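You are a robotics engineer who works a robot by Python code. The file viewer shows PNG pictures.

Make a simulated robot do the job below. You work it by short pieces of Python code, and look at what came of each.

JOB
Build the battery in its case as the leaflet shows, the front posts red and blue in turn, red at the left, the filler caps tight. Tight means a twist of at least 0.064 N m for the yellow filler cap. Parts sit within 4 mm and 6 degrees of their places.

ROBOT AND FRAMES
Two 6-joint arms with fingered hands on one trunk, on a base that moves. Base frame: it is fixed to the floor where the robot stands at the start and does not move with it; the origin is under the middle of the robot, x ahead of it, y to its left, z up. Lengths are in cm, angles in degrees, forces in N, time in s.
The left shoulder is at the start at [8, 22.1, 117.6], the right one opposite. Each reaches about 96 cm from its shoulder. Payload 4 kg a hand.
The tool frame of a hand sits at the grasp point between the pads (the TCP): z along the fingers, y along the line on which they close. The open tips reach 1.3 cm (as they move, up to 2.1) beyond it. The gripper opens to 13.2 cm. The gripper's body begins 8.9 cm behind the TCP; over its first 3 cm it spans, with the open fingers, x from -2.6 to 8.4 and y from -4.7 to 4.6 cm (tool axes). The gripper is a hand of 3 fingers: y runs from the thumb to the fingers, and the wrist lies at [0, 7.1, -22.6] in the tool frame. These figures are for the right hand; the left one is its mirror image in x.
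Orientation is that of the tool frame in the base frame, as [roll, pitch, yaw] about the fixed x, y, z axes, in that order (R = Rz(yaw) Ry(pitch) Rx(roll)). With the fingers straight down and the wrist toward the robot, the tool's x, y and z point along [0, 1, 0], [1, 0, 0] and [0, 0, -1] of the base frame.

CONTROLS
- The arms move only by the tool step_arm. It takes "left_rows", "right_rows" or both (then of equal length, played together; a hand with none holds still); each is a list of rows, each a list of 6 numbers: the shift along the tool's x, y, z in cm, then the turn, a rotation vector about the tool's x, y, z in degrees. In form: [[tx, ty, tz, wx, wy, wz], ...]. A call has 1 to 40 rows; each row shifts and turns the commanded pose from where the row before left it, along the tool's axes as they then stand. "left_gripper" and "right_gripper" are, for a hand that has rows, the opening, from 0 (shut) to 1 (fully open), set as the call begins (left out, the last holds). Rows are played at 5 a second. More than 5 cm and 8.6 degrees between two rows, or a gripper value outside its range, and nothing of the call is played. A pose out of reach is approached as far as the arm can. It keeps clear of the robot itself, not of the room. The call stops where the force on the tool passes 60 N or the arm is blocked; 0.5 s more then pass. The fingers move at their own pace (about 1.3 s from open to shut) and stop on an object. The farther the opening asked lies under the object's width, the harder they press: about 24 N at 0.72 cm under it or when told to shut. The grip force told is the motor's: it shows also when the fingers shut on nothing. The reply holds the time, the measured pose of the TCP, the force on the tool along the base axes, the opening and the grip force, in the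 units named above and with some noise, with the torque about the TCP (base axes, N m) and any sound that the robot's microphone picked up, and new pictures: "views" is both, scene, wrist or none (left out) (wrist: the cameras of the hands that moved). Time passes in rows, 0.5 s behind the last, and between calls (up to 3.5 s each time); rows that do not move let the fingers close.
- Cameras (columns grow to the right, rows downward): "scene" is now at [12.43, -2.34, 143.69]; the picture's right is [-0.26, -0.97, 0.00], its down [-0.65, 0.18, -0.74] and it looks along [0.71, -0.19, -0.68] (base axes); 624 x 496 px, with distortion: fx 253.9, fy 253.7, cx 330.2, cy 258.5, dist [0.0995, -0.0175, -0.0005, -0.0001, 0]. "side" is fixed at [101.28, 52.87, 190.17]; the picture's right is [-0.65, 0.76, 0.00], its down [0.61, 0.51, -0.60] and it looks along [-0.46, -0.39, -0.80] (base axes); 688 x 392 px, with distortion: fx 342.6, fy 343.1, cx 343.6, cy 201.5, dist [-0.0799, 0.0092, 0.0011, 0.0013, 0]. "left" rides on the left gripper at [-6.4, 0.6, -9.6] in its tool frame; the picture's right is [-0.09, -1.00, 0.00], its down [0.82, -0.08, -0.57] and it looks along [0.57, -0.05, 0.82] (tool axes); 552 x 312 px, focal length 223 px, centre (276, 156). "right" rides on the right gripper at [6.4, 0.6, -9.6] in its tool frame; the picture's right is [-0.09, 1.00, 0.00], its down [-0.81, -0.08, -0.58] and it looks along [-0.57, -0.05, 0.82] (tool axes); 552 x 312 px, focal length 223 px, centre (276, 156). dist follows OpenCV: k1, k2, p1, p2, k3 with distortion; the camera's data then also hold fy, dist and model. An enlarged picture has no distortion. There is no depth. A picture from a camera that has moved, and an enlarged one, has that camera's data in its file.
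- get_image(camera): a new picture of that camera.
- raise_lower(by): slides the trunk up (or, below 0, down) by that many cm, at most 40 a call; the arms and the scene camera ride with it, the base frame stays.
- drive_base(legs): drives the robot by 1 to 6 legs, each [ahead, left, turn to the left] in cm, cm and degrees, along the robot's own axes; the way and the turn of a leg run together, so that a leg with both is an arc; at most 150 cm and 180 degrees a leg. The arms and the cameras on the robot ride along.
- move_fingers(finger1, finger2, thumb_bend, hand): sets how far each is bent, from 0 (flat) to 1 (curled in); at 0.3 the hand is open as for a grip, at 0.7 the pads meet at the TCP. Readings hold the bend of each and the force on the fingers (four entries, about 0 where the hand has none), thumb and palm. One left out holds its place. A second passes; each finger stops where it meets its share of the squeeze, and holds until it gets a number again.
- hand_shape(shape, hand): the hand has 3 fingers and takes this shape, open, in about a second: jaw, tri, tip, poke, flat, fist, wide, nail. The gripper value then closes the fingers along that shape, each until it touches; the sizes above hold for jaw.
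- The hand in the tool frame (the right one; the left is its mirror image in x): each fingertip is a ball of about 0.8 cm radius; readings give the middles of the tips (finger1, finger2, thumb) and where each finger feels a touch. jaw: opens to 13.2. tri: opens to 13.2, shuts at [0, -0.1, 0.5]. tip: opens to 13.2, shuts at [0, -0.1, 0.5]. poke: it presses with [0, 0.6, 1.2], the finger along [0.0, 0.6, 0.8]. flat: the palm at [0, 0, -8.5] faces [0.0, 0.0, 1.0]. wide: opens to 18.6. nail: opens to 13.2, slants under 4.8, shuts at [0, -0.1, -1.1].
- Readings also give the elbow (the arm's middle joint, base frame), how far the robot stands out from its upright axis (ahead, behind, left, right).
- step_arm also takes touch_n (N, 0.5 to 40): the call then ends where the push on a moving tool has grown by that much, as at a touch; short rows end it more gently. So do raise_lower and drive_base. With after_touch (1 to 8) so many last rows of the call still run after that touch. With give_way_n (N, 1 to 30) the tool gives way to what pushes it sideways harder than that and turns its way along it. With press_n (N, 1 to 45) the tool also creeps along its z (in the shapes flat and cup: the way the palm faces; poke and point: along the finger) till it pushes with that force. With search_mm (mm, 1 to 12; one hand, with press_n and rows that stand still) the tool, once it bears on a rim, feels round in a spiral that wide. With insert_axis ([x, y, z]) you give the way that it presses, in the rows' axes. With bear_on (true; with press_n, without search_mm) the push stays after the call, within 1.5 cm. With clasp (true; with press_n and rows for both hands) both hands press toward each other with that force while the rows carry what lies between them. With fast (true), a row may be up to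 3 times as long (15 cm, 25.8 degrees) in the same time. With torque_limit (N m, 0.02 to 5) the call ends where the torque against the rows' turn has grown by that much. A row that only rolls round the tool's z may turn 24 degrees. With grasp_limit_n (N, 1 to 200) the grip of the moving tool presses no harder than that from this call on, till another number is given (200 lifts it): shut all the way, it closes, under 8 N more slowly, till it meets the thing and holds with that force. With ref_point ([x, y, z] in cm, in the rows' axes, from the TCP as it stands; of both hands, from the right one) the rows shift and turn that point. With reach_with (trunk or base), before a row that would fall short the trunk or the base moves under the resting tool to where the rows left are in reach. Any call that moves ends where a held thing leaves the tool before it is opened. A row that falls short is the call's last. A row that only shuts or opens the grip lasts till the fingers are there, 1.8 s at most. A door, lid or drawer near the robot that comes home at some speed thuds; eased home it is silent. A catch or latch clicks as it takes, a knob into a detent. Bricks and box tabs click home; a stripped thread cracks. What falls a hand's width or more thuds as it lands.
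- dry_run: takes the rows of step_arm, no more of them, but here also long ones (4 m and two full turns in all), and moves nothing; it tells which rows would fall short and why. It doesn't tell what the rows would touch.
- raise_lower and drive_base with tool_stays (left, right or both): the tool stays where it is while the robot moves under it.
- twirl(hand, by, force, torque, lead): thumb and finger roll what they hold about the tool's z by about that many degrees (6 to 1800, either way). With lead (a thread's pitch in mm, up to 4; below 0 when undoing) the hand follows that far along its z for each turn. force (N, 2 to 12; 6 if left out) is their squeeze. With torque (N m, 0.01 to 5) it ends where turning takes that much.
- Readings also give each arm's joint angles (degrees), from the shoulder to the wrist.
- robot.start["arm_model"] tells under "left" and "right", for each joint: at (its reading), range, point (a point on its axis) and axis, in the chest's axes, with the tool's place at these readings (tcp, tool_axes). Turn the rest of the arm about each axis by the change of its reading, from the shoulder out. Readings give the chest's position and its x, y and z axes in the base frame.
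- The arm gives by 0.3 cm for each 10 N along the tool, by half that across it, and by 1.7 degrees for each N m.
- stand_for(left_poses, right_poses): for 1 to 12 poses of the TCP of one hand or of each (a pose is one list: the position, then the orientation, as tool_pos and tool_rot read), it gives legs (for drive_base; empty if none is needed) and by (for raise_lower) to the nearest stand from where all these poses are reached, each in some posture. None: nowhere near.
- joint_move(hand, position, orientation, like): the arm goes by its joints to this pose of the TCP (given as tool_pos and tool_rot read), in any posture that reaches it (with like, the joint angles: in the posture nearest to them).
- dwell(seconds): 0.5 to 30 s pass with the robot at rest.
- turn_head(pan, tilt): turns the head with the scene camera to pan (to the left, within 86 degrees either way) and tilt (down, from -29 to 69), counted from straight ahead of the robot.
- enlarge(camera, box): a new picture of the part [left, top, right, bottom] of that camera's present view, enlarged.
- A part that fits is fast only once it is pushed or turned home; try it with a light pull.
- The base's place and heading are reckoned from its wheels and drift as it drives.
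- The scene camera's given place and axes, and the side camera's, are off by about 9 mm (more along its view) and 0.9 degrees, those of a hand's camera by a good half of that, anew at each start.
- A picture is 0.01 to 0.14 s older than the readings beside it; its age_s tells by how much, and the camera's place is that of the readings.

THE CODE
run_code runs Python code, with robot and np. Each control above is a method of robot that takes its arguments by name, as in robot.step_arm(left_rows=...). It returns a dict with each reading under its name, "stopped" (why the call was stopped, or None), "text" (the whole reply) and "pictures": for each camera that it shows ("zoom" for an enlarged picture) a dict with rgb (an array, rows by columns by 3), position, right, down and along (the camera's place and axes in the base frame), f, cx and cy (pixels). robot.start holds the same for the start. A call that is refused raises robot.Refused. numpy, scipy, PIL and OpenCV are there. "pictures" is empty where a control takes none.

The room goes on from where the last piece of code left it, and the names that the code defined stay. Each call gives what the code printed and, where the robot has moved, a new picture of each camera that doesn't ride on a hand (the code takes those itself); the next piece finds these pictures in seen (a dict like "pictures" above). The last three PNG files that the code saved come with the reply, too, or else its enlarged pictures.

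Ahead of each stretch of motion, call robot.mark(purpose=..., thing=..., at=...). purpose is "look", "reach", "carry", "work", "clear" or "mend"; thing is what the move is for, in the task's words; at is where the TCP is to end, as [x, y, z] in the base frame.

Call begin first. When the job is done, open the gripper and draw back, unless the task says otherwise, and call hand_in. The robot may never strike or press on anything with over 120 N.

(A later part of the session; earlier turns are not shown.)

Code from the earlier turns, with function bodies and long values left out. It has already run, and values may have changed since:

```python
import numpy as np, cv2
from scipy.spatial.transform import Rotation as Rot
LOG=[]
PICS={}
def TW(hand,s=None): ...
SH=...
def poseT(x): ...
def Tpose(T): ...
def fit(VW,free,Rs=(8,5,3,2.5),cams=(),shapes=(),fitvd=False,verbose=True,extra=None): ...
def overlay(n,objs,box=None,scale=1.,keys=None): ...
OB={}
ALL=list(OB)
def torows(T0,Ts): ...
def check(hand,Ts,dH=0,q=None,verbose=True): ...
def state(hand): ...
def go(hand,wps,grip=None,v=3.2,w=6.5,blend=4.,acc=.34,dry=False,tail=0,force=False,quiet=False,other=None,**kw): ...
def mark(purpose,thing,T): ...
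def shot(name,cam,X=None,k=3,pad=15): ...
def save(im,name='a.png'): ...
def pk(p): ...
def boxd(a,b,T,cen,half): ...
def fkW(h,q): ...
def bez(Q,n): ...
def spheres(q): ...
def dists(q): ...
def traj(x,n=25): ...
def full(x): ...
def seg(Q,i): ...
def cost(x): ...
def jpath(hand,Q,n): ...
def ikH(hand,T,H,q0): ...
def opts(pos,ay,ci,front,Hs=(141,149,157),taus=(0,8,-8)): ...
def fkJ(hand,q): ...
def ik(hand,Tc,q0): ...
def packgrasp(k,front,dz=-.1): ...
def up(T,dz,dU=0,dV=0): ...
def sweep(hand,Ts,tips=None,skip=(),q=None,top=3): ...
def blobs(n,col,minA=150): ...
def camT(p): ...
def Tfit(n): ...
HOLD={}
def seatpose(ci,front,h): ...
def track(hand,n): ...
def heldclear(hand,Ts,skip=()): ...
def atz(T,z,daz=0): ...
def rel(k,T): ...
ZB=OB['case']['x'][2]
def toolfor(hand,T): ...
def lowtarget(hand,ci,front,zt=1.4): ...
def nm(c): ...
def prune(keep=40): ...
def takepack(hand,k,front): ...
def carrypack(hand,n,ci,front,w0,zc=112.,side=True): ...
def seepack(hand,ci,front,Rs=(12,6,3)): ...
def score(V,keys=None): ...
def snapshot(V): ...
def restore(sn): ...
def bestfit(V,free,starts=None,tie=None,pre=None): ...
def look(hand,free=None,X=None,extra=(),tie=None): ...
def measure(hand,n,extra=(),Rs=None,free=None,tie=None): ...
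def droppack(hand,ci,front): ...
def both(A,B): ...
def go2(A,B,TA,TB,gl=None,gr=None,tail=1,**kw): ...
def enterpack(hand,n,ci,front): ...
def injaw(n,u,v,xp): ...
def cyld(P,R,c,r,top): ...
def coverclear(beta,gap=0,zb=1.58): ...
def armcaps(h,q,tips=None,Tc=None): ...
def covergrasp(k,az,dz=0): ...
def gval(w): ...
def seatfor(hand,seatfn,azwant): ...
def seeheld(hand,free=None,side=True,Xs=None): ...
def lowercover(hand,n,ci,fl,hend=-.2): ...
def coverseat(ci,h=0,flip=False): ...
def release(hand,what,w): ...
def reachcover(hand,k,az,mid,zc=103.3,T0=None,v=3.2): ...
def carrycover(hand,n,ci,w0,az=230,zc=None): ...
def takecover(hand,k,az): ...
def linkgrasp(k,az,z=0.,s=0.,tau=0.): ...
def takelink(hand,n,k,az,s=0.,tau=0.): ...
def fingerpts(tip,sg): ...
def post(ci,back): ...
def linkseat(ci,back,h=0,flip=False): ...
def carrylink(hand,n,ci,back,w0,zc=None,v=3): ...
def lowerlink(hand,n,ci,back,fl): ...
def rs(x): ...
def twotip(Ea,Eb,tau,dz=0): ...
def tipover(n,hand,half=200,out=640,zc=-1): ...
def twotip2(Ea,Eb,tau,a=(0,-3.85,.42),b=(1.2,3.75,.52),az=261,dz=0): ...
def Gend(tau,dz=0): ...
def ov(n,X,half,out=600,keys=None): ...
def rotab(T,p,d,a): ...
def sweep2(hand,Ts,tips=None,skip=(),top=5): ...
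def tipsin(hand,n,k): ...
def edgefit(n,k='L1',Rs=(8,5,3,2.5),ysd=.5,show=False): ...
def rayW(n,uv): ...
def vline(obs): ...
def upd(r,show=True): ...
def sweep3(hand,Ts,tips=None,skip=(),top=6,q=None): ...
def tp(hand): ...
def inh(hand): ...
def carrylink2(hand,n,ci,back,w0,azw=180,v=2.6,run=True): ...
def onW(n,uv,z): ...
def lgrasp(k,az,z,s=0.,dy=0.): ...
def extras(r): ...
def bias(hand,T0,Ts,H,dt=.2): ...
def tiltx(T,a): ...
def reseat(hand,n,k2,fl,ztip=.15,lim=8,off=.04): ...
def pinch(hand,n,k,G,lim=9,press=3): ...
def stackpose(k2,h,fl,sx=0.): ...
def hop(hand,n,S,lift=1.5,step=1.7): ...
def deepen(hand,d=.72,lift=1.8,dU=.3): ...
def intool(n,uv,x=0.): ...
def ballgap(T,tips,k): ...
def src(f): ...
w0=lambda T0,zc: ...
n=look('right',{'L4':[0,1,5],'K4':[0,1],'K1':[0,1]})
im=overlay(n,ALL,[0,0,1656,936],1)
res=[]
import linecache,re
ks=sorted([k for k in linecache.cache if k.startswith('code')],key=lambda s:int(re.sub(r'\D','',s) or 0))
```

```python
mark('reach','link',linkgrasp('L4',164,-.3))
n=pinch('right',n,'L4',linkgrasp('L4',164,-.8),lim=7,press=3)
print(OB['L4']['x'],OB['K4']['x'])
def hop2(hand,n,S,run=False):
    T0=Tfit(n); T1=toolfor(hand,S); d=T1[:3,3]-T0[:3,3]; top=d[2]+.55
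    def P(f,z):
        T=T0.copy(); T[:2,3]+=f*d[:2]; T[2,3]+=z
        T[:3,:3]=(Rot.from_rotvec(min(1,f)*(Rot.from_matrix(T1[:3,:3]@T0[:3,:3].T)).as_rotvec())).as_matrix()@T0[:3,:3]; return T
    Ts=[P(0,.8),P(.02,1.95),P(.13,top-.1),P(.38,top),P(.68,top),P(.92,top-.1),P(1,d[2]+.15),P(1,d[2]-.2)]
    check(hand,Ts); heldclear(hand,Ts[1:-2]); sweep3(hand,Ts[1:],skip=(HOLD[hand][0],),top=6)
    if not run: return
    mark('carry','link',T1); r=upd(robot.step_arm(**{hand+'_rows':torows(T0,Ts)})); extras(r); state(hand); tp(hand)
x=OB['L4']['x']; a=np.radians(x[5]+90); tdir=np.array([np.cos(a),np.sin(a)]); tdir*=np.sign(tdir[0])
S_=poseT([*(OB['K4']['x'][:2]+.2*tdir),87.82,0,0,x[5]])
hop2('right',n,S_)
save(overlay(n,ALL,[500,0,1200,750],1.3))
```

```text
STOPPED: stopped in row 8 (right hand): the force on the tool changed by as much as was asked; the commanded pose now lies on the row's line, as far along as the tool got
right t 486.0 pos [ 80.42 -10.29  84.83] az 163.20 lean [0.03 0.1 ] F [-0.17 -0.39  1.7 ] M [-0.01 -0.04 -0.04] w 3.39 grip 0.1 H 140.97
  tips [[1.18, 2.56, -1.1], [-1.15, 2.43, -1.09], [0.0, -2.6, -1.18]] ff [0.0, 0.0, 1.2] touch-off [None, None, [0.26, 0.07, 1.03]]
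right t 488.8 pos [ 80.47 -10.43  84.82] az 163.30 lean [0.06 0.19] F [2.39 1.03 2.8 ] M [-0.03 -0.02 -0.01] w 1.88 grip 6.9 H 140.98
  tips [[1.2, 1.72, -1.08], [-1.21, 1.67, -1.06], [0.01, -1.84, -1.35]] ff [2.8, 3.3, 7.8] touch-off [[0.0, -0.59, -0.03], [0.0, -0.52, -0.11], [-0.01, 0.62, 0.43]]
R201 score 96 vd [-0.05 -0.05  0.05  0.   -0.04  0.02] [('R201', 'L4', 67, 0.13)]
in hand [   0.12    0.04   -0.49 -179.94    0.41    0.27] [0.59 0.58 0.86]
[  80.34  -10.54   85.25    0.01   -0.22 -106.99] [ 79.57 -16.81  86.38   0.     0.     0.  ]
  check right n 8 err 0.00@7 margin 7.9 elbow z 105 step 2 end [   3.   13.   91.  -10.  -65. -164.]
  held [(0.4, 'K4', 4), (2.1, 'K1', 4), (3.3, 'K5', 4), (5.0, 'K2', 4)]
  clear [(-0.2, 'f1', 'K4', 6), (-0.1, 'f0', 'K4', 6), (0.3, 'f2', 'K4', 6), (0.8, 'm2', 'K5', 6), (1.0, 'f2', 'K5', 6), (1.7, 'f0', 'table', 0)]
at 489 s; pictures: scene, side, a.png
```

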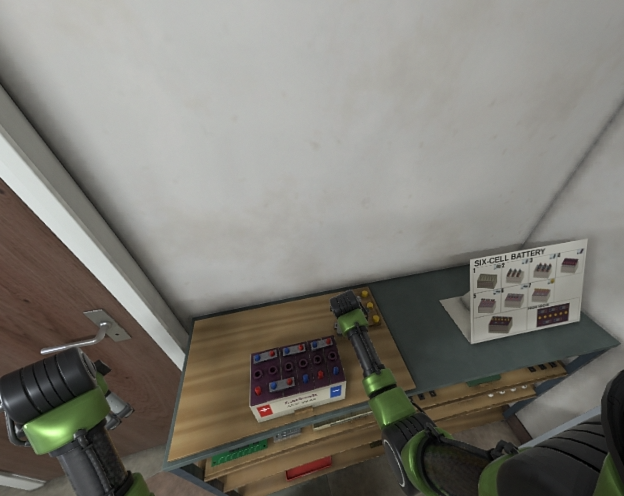

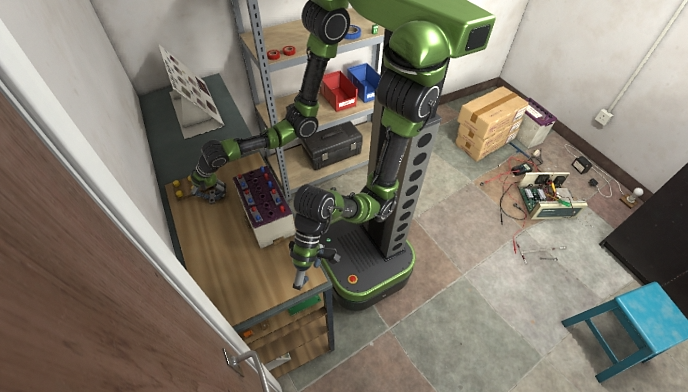

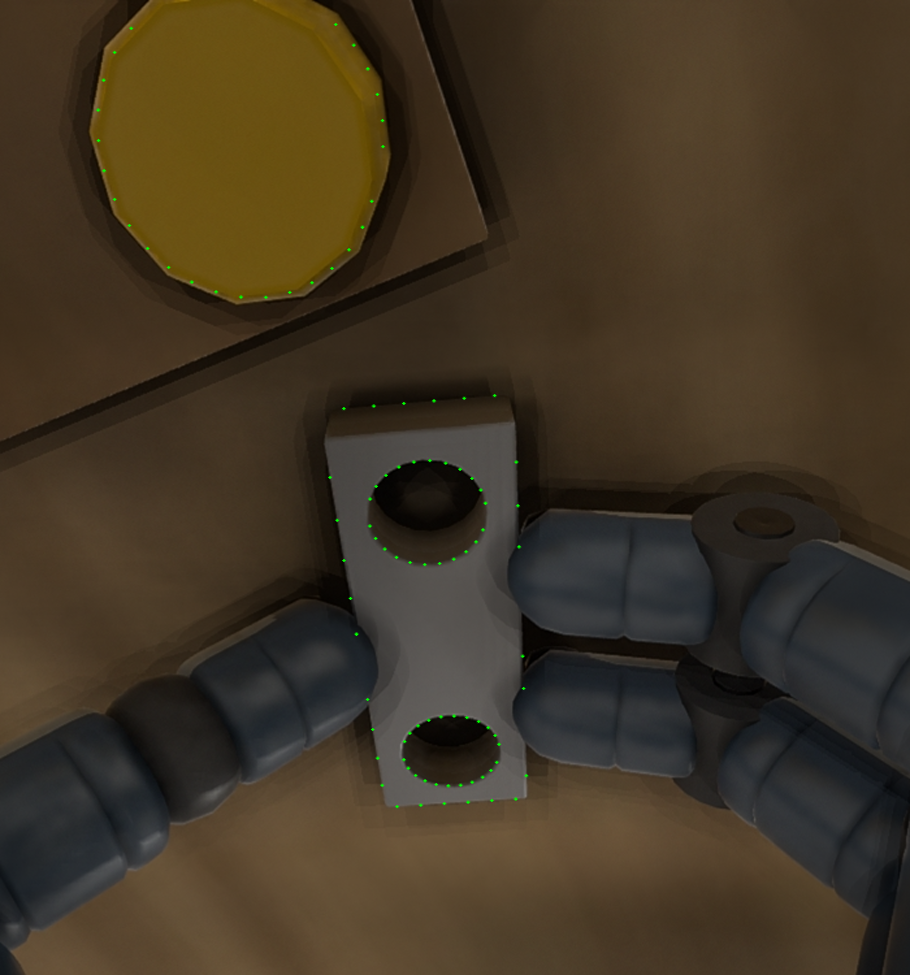

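```python
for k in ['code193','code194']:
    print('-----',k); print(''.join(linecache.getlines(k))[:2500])
for m in list(PICS.keys())[-14:]:
    st=PICS[m].get('st'); 
    if m.startswith('R') and st is not None: print(m, st.get('t'), st.get('right_fingertips'), st.get('right_finger forces'), st.get('right_touch'))
print(LOG[-1].keys())
```

```text
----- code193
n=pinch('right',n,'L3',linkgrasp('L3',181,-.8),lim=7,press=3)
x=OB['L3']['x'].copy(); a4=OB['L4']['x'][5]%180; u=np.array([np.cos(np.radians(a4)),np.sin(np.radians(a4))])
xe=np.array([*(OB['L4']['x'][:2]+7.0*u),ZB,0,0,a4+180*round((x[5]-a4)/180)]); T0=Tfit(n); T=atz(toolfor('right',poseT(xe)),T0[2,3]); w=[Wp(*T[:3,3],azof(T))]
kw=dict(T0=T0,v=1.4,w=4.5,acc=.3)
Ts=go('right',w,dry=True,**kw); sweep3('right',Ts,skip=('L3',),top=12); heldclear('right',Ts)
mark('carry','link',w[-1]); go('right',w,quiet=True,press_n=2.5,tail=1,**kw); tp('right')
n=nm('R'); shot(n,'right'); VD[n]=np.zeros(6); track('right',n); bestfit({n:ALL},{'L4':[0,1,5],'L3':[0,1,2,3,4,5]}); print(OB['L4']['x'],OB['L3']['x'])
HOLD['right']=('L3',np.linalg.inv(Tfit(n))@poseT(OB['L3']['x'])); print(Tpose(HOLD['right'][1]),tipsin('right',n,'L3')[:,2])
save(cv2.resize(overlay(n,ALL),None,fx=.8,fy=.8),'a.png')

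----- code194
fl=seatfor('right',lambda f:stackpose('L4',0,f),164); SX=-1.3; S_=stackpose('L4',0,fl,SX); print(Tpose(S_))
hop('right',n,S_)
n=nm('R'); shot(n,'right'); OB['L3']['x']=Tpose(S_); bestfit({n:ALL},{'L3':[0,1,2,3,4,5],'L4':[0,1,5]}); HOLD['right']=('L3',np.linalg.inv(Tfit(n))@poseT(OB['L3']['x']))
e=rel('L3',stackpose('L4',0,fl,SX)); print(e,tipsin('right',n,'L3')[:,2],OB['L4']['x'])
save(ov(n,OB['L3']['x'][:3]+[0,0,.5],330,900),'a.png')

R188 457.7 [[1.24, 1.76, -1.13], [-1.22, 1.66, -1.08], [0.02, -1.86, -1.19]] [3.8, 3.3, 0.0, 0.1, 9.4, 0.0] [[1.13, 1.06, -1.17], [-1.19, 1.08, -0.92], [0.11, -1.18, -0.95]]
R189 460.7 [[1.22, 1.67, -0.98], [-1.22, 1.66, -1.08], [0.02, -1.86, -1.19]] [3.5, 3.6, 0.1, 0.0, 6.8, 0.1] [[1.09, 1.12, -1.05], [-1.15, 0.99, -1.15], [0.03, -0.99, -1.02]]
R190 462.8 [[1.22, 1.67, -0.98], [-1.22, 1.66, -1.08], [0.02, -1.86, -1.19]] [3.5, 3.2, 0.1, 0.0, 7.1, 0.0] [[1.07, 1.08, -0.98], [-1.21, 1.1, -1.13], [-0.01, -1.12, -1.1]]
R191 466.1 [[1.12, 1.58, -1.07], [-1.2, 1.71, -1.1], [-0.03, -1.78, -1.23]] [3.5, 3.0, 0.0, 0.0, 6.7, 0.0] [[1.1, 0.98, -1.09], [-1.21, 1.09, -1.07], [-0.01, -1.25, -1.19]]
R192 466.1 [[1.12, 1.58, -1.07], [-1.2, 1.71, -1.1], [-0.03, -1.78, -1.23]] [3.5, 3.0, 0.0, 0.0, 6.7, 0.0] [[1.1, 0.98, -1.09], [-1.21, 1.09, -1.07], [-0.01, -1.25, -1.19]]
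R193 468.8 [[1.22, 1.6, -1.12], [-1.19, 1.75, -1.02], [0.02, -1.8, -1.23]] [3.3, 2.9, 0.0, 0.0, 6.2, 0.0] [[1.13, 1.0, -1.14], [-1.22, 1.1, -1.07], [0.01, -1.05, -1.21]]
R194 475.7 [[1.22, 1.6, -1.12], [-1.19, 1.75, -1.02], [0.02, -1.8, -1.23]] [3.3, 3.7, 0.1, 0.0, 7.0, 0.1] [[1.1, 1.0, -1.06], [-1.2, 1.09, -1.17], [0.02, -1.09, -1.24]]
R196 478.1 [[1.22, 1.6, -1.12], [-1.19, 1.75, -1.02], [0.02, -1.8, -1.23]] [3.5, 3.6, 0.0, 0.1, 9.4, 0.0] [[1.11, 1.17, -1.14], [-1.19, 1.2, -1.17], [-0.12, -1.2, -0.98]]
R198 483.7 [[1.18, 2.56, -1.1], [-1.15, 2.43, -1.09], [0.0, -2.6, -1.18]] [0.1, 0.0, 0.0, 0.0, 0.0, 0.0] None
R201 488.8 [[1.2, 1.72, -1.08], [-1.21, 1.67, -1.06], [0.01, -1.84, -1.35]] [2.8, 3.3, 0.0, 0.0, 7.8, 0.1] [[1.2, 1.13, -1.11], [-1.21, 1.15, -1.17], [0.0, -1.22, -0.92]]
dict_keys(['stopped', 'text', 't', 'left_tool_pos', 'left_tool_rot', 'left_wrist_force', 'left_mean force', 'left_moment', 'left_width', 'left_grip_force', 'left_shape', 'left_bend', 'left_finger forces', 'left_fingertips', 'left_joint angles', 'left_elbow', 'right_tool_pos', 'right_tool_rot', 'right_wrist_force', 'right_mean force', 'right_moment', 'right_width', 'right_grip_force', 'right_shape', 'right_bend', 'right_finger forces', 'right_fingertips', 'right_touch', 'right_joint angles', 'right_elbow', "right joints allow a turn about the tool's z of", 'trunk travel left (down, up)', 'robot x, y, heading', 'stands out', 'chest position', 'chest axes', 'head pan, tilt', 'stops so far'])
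at 489 s; pictures: none, as the robot has not moved
```

```python
S_=poseT([*(OB['K4']['x'][:2]+.12*tdir),87.82,0,0,x[5]])
hop2('right',n,S_,run=True)
n=nm('R'); shot(n,'right'); OB['L4']['x']=Tpose(S_); bestfit({n:ALL},{'L4':[0,1,2,3,4,5]}); HOLD['right']=('L4',np.linalg.inv(Tfit(n))@poseT(OB['L4']['x']))
print(rel('L4',S_),tipsin('right',n,'L4')[:,2],Tpose(HOLD['right'][1]))
save(overlay(n,ALL,[0,0,1656,936],.9))
```

```text
check right n 8 err 0.00@7 margin 7.9 elbow z 105 step 2 end [   3.   12.   91.  -10.  -65. -164.]
  held [(0.4, 'K4', 4), (2.2, 'K1', 4), (3.3, 'K5', 4), (5.1, 'K2', 4)]
  clear [(-0.1, 'f1', 'K4', 6), (-0.0, 'f0', 'K4', 6), (0.2, 'f2', 'K4', 6), (0.8, 'm2', 'K5', 6), (1.1, 'f2', 'K5', 6), (1.7, 'f0', 'table', 0)]
right t 490.7 pos [ 79.82 -16.57  87.41] az 163.30 lean [0.18 0.26] F [-0.21 -0.29  5.5 ] M [ 0.01  0.01 -0.01] w 1.88 grip 7.1 H 141.06
  tips [[1.14, 1.66, -1.13], [-1.21, 1.67, -1.06], [0.01, -1.84, -1.35]] ff [3.5, 3.9, 7.9] touch-off [[0.11, -0.57, 0.05], [-0.05, -0.51, -0.01], [-0.03, 0.75, 0.11]]
R202 score 124 vd [-0.04 -0.08  0.04 -0.   -0.01 -0.03] [('R202', 'L4', 67, 0.19)]
[-0.11 -0.08  0.09  0.22 -0.04 -0.  ] [0.6  0.54 0.82] [   0.11    0.05   -0.53 -179.9     0.34    0.37]
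at 491 s; pictures: scene, side, a.png
```

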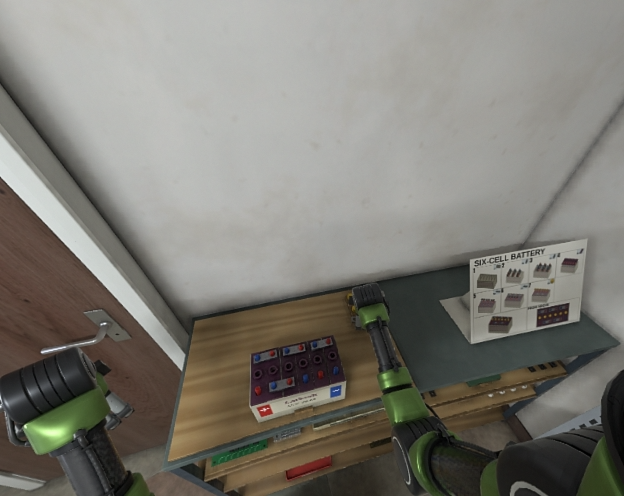

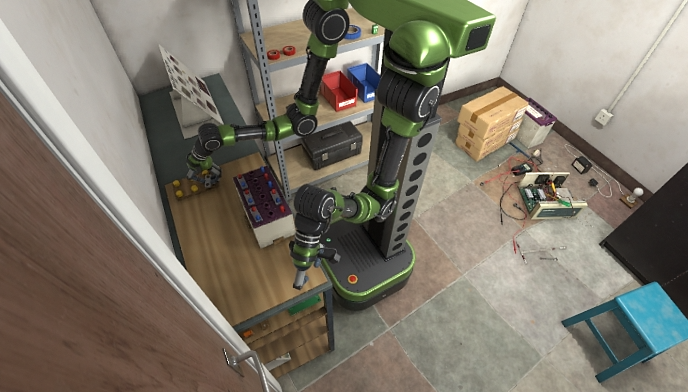

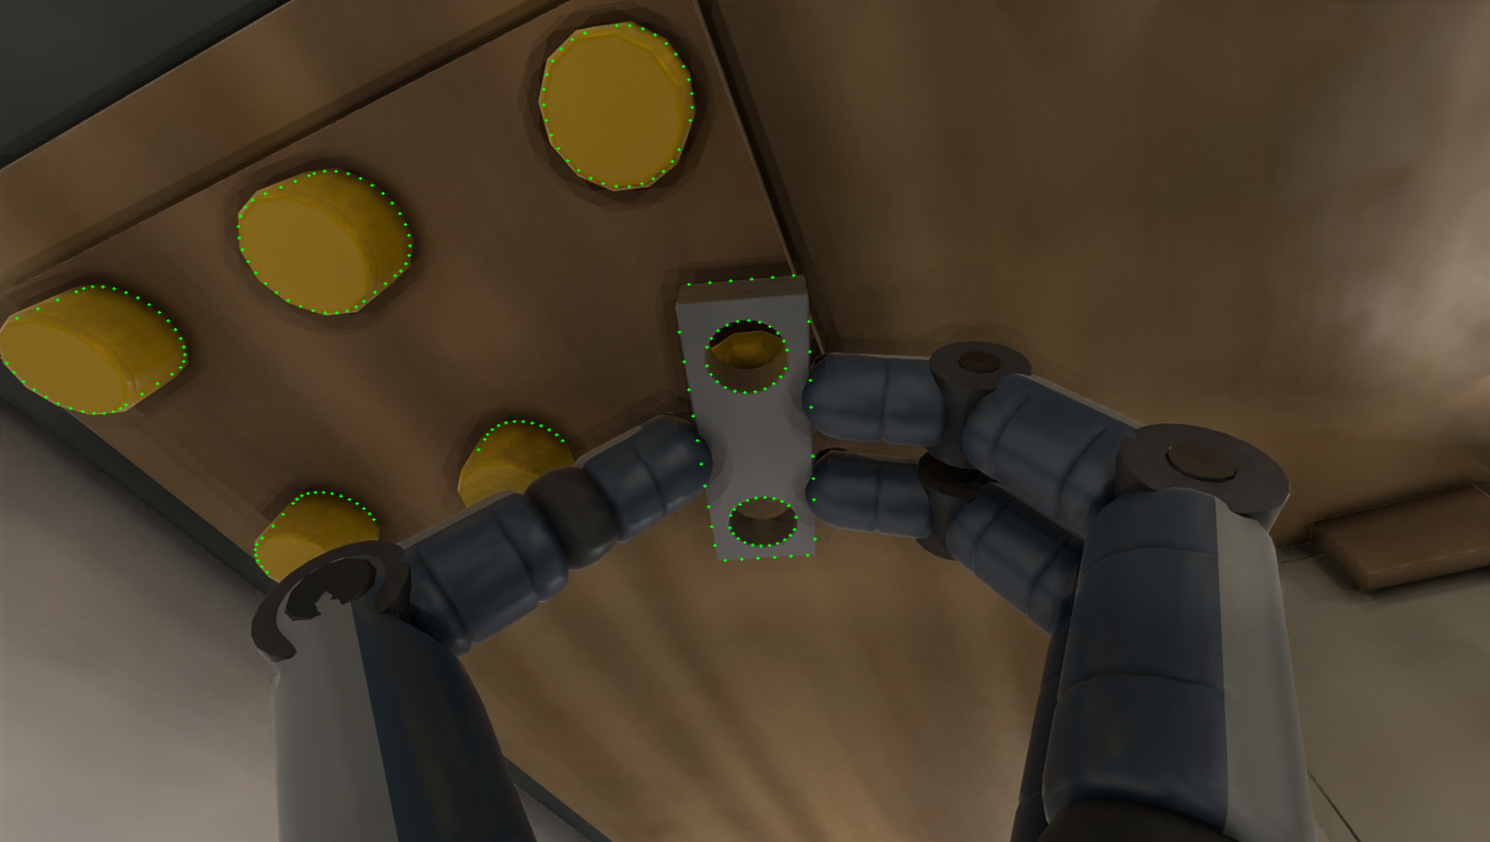

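```python
hand='right'; d=.87
mark('work','link',up(TW(hand),-d))
r=upd(robot.step_arm(right_rows=[[0,0,d/3,0,0,0]]*3,touch_n=13)); state(hand); tp(hand)
k,G=HOLD[hand]; G=G.copy(); G[2,3]-=.4; HOLD[hand]=(k,G); n=inh(hand)
save(overlay(n,ALL,[400,100,1300,800],1.2))
```

```text
right t 491.7 pos [ 79.83 -16.58  86.71] az 163.30 lean [0.28 0.23] F [-0.65 -0.25  8.3 ] M [-0.03 -0.02  0.04] w 1.93 grip 6.6 H 141.05
  tips [[1.14, 1.66, -1.13], [-1.21, 1.67, -1.06], [-0.01, -1.69, -1.34]] ff [4.3, 4.8, 8.3] touch-off [[0.07, -0.53, -0.1], [0.08, -0.59, 0.0], [0.04, 0.55, 0.04]]
in hand [   0.07    0.09   -1.22 -179.97    0.35    0.67] t 491.7 tip heights [-0.1  -0.15  0.12]
at 492 s; pictures: scene, side, a.png
```

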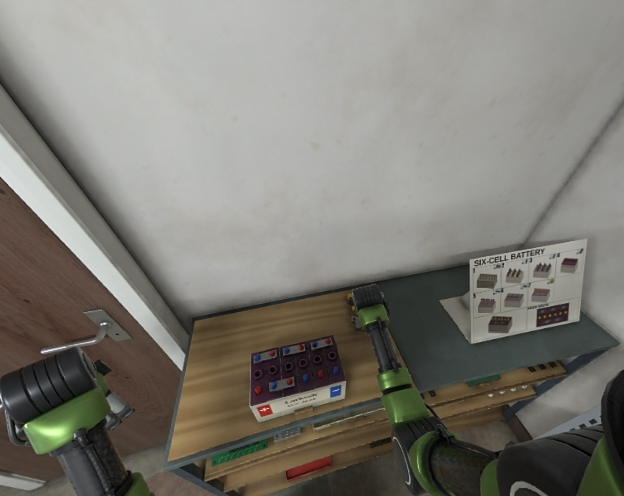

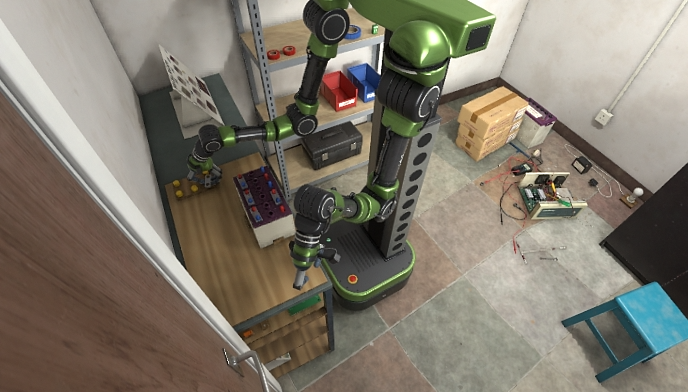

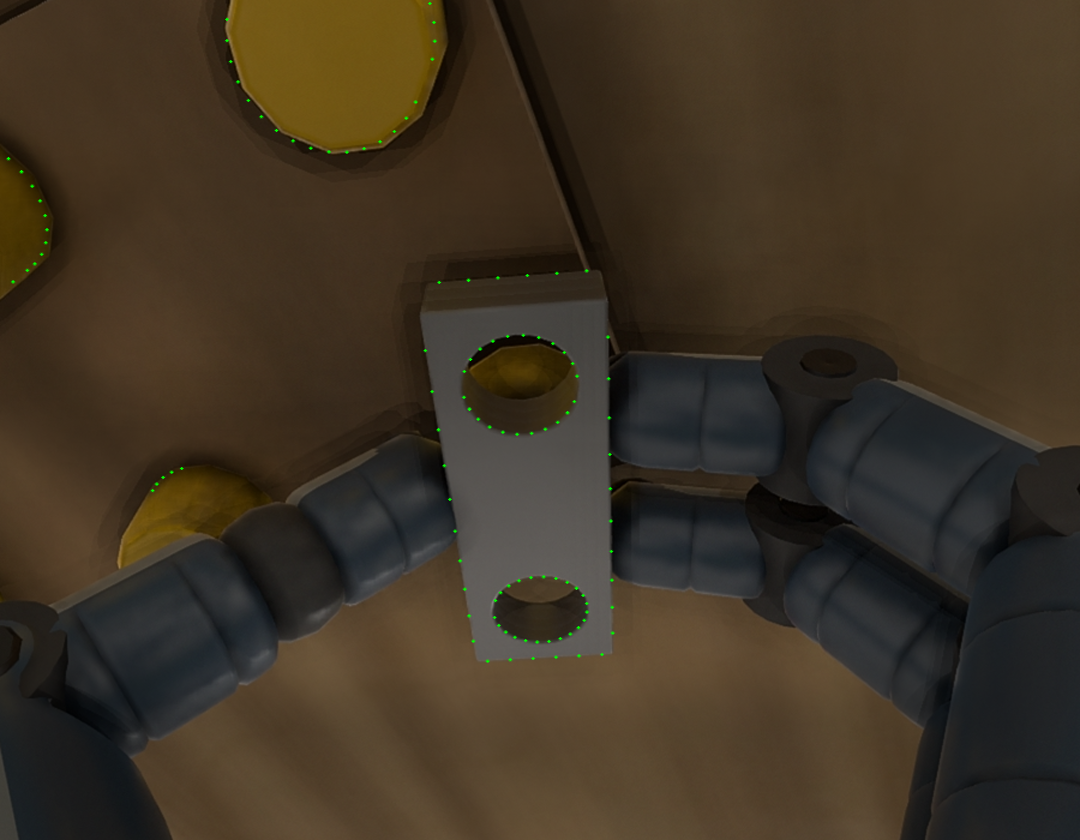

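```python
mark('carry','link',up(TW(hand),2.6))
go(hand,[up(TW(hand),2.6)],v=.8,quiet=True,grasp_limit_n=8); tp(hand)
n=inh(hand)
bestfit({n:ALL},{'L4':[0,1,2,3,4,5]}); HOLD['right']=('L4',np.linalg.inv(Tfit(n))@poseT(OB['L4']['x']))
w0=lambda T0,zc:[up(atz(T0,zc+1.5),0,.3,0)]
carrylink2('right',n,4,False,w0,v=1.7,run=False)
save(overlay(n,ALL,[400,100,1300,800],1.2))
```

```text
right t 493.2 pos [ 79.74 -16.61  88.88] az 163.20 lean [0.15 0.16] F [-0.73  0.79 -0.8 ] M [-0.    0.03  0.  ] w 1.88 grip 7.9 H 141.02
  tips [[1.19, 1.69, -1.08], [-1.21, 1.67, -1.06], [0.01, -1.81, -1.14]] ff [2.9, 3.8, 6.8] touch-off [[-0.04, -0.59, 0.03], [0.11, -0.62, -0.02], [-0.04, 0.68, -0.06]]
in hand [  0.07   0.05  -1.08 179.74  -0.24   0.91] t 493.2 tip heights [-0.   -0.03  0.07]
R204 score 144 vd [-0.01 -0.1   0.04  0.02 -0.01  0.  ] [('R204', 'L4', 75, 0.23)]
  check right n 29 err 0.00@28 margin 4.3 elbow z 103 step 3 end [ -33.   -2.  132.  -22.  -95. -154.]
  held [(0.7, 'P4', 28), (0.8, 'P5', 28), (2.0, 'P6', 24), (2.2, 'K4', 0)]
  clear [(0.4, 'f0', 'P4', 26), (0.4, 'f1', 'P5', 26), (1.1, 'f1', 'P4', 22), (1.1, 'f2', 'P5', 26), (1.2, 'f2', 'P4', 26), (1.4, 'f2', 'C6', 26), (1.4, 'f2', 'P6', 18)]
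  arms (np.float64(23.7), 'fore', 'wrist', 28)
at 493 s; pictures: scene, side, a.png
```

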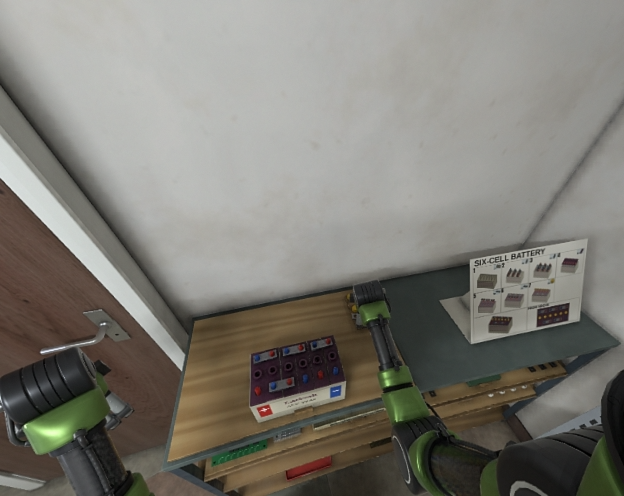

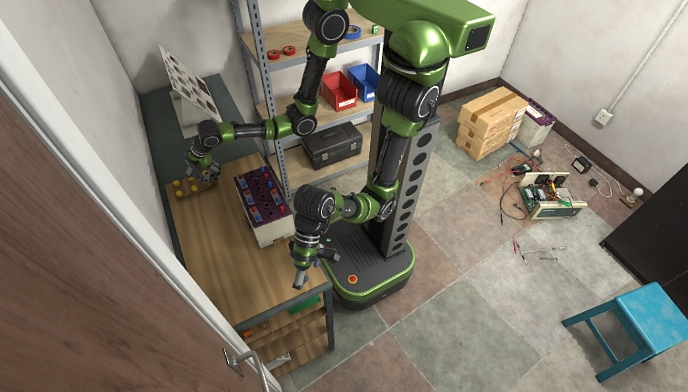

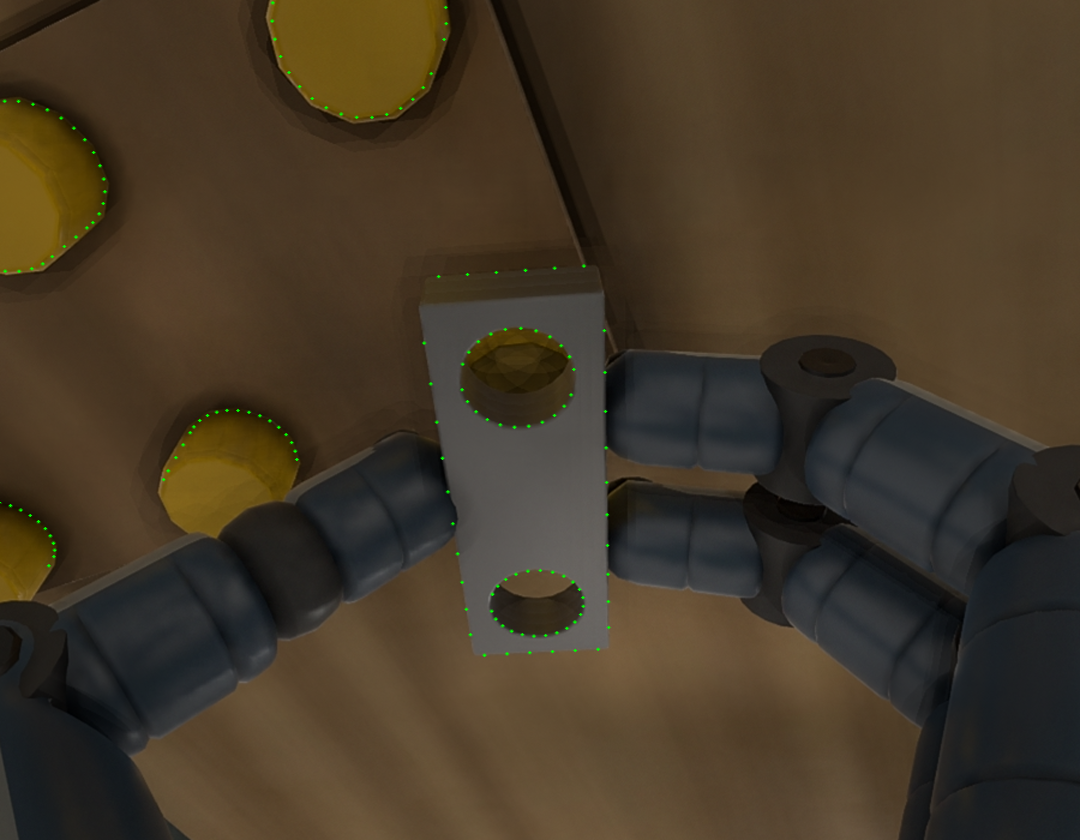

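```python
Xt=np.array([[u,v,z] for u in(76,94) for v in(-25,-13) for z in(85,91)],float)
s=nm('S'); shot(s,'side',Xt,6,4)
save(ov(s,[83,-18,87],170,1000))
```

```text
at 493 s; pictures: a.png
```

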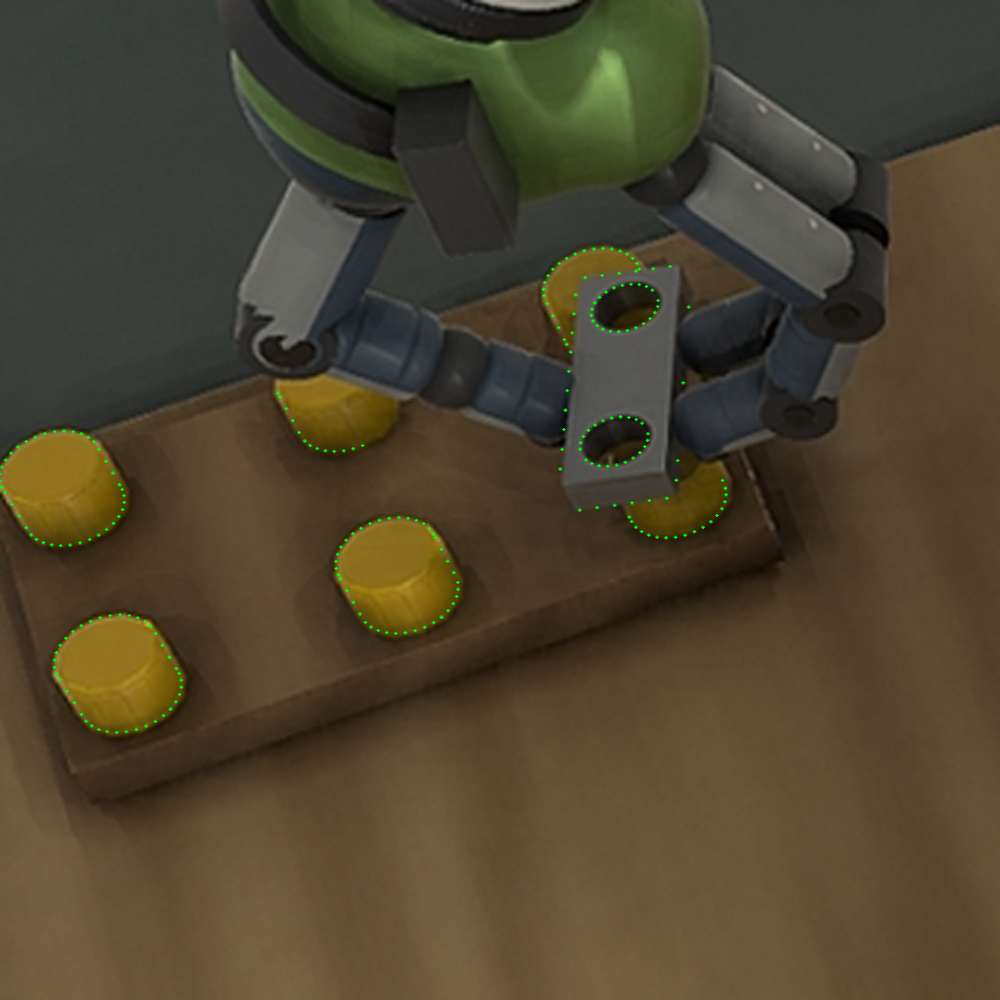

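```python
w0=lambda T0,zc:[up(atz(T0,zc+1.7),0,.3,0)]
n,fl=carrylink2('right',n,4,False,w0,v=1.7,run=True)
save(ov(n,OB['L4']['x'][:3],260,1000))
```

```text
check right n 29 err 0.00@28 margin 4.3 elbow z 103 step 3 end [ -33.   -2.  132.  -22.  -95. -154.]
  held [(0.7, 'P4', 28), (0.8, 'P5', 28), (2.0, 'P6', 24), (2.2, 'K4', 0)]
  clear [(0.4, 'f0', 'P4', 26), (0.4, 'f1', 'P5', 26), (1.1, 'f2', 'P5', 26), (1.2, 'f1', 'P4', 22), (1.2, 'f2', 'P4', 26), (1.4, 'f2', 'C6', 26), (1.5, 'f2', 'C5', 26)]
  arms (np.float64(23.7), 'fore', 'wrist', 28)
right t 499.4 pos [ 60.14   4.34 100.17] az 179.40 lean [ 0.1 -0. ] F [ 0.63  0.03 -1.  ] M [-0.    0.01  0.02] w 1.87 grip 7.6 H 140.94
  tips [[1.19, 1.69, -1.08], [-1.21, 1.67, -1.06], [0.01, -1.81, -1.14]] ff [3.3, 3.6, 6.9] touch-off [[-0.02, -0.57, 0.01], [0.15, -0.7, -0.09], [0.03, 0.74, -0.07]]
R206 score 887 vd [ 0.05  0.01 -0.01  0.07 -0.01 -0.05] [('R206', 'L4', 75, 0.31), ('S207', 'L4', 73, 0.19)]
slip [-0.01  0.01 -0.01 -0.29  0.32  0.18]
to seat [-0.29  0.09  2.89 -0.63  0.37 -0.08] [ 0.   -0.04  0.09]
at 499 s; pictures: scene, side, a.png
```

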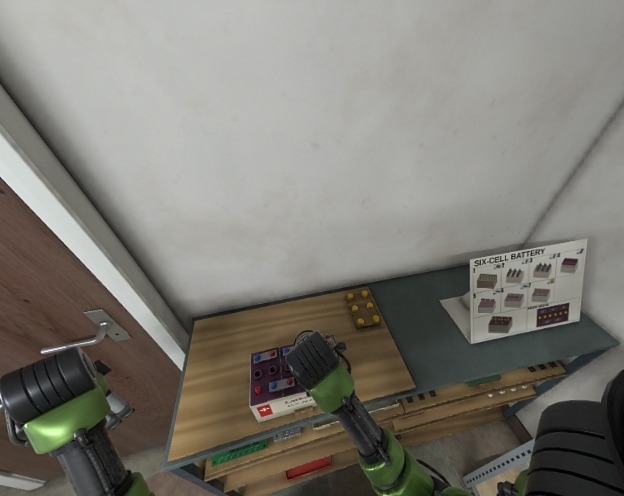

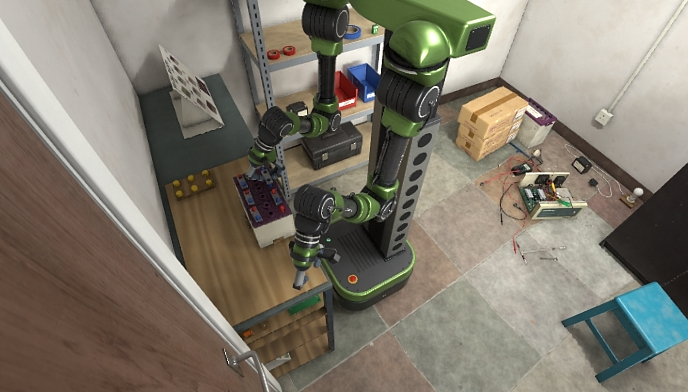

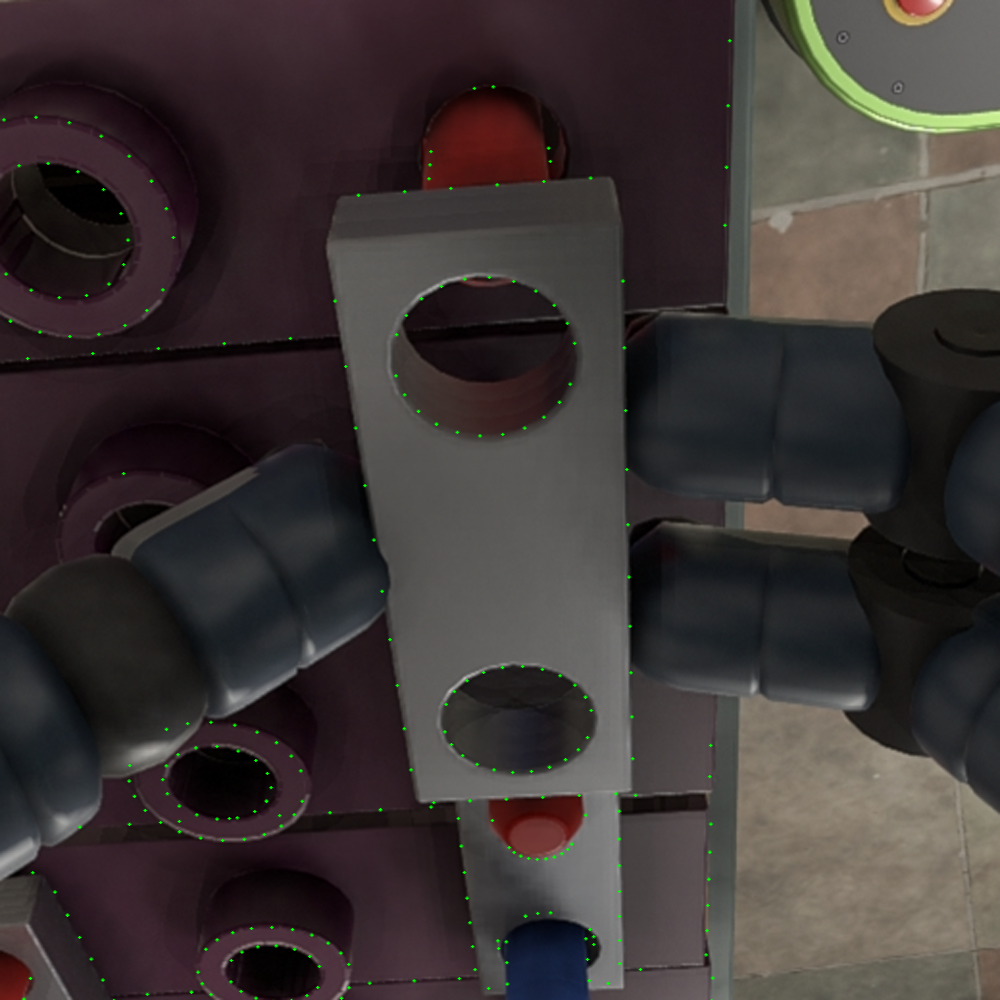

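```python
n=lowerlink('right',n,4,False,fl)
save(ov(n,OB['L4']['x'][:3],260,1000))
```

```text
STOPPED: stopped in row 10 (right hand): the force on the tool changed by as much as was asked; the commanded pose now lies on the row's line, as far along as the tool got
right t 501.8 pos [60.21  4.09 97.72] az 179.91 lean [ 1.  -0.4] F [-0.72  0.47  0.5 ] M [ 0.01 -0.03  0.01] w 1.92 grip 7.8 H 140.93
R208 score 796 vd [ 0.04  0.13 -0.04  0.05  0.01 -0.05] [('R208', 'L4', 40, 0.36), ('S209', 'L4', 36, 0.23)]
slip [-0.02  0.   -0.02  1.23  0.68 -0.11]
to seat [0.07 0.04 0.66 1.73 0.7  0.29] [3.4, 3.9, 0.0, 0.0, 8.6, 0.0] [[1.19, 1.06, -1.04], [-1.12, 1.12, -1.05], [0.02, -1.15, -1.12]]
at 502 s; pictures: scene, side, a.png
```

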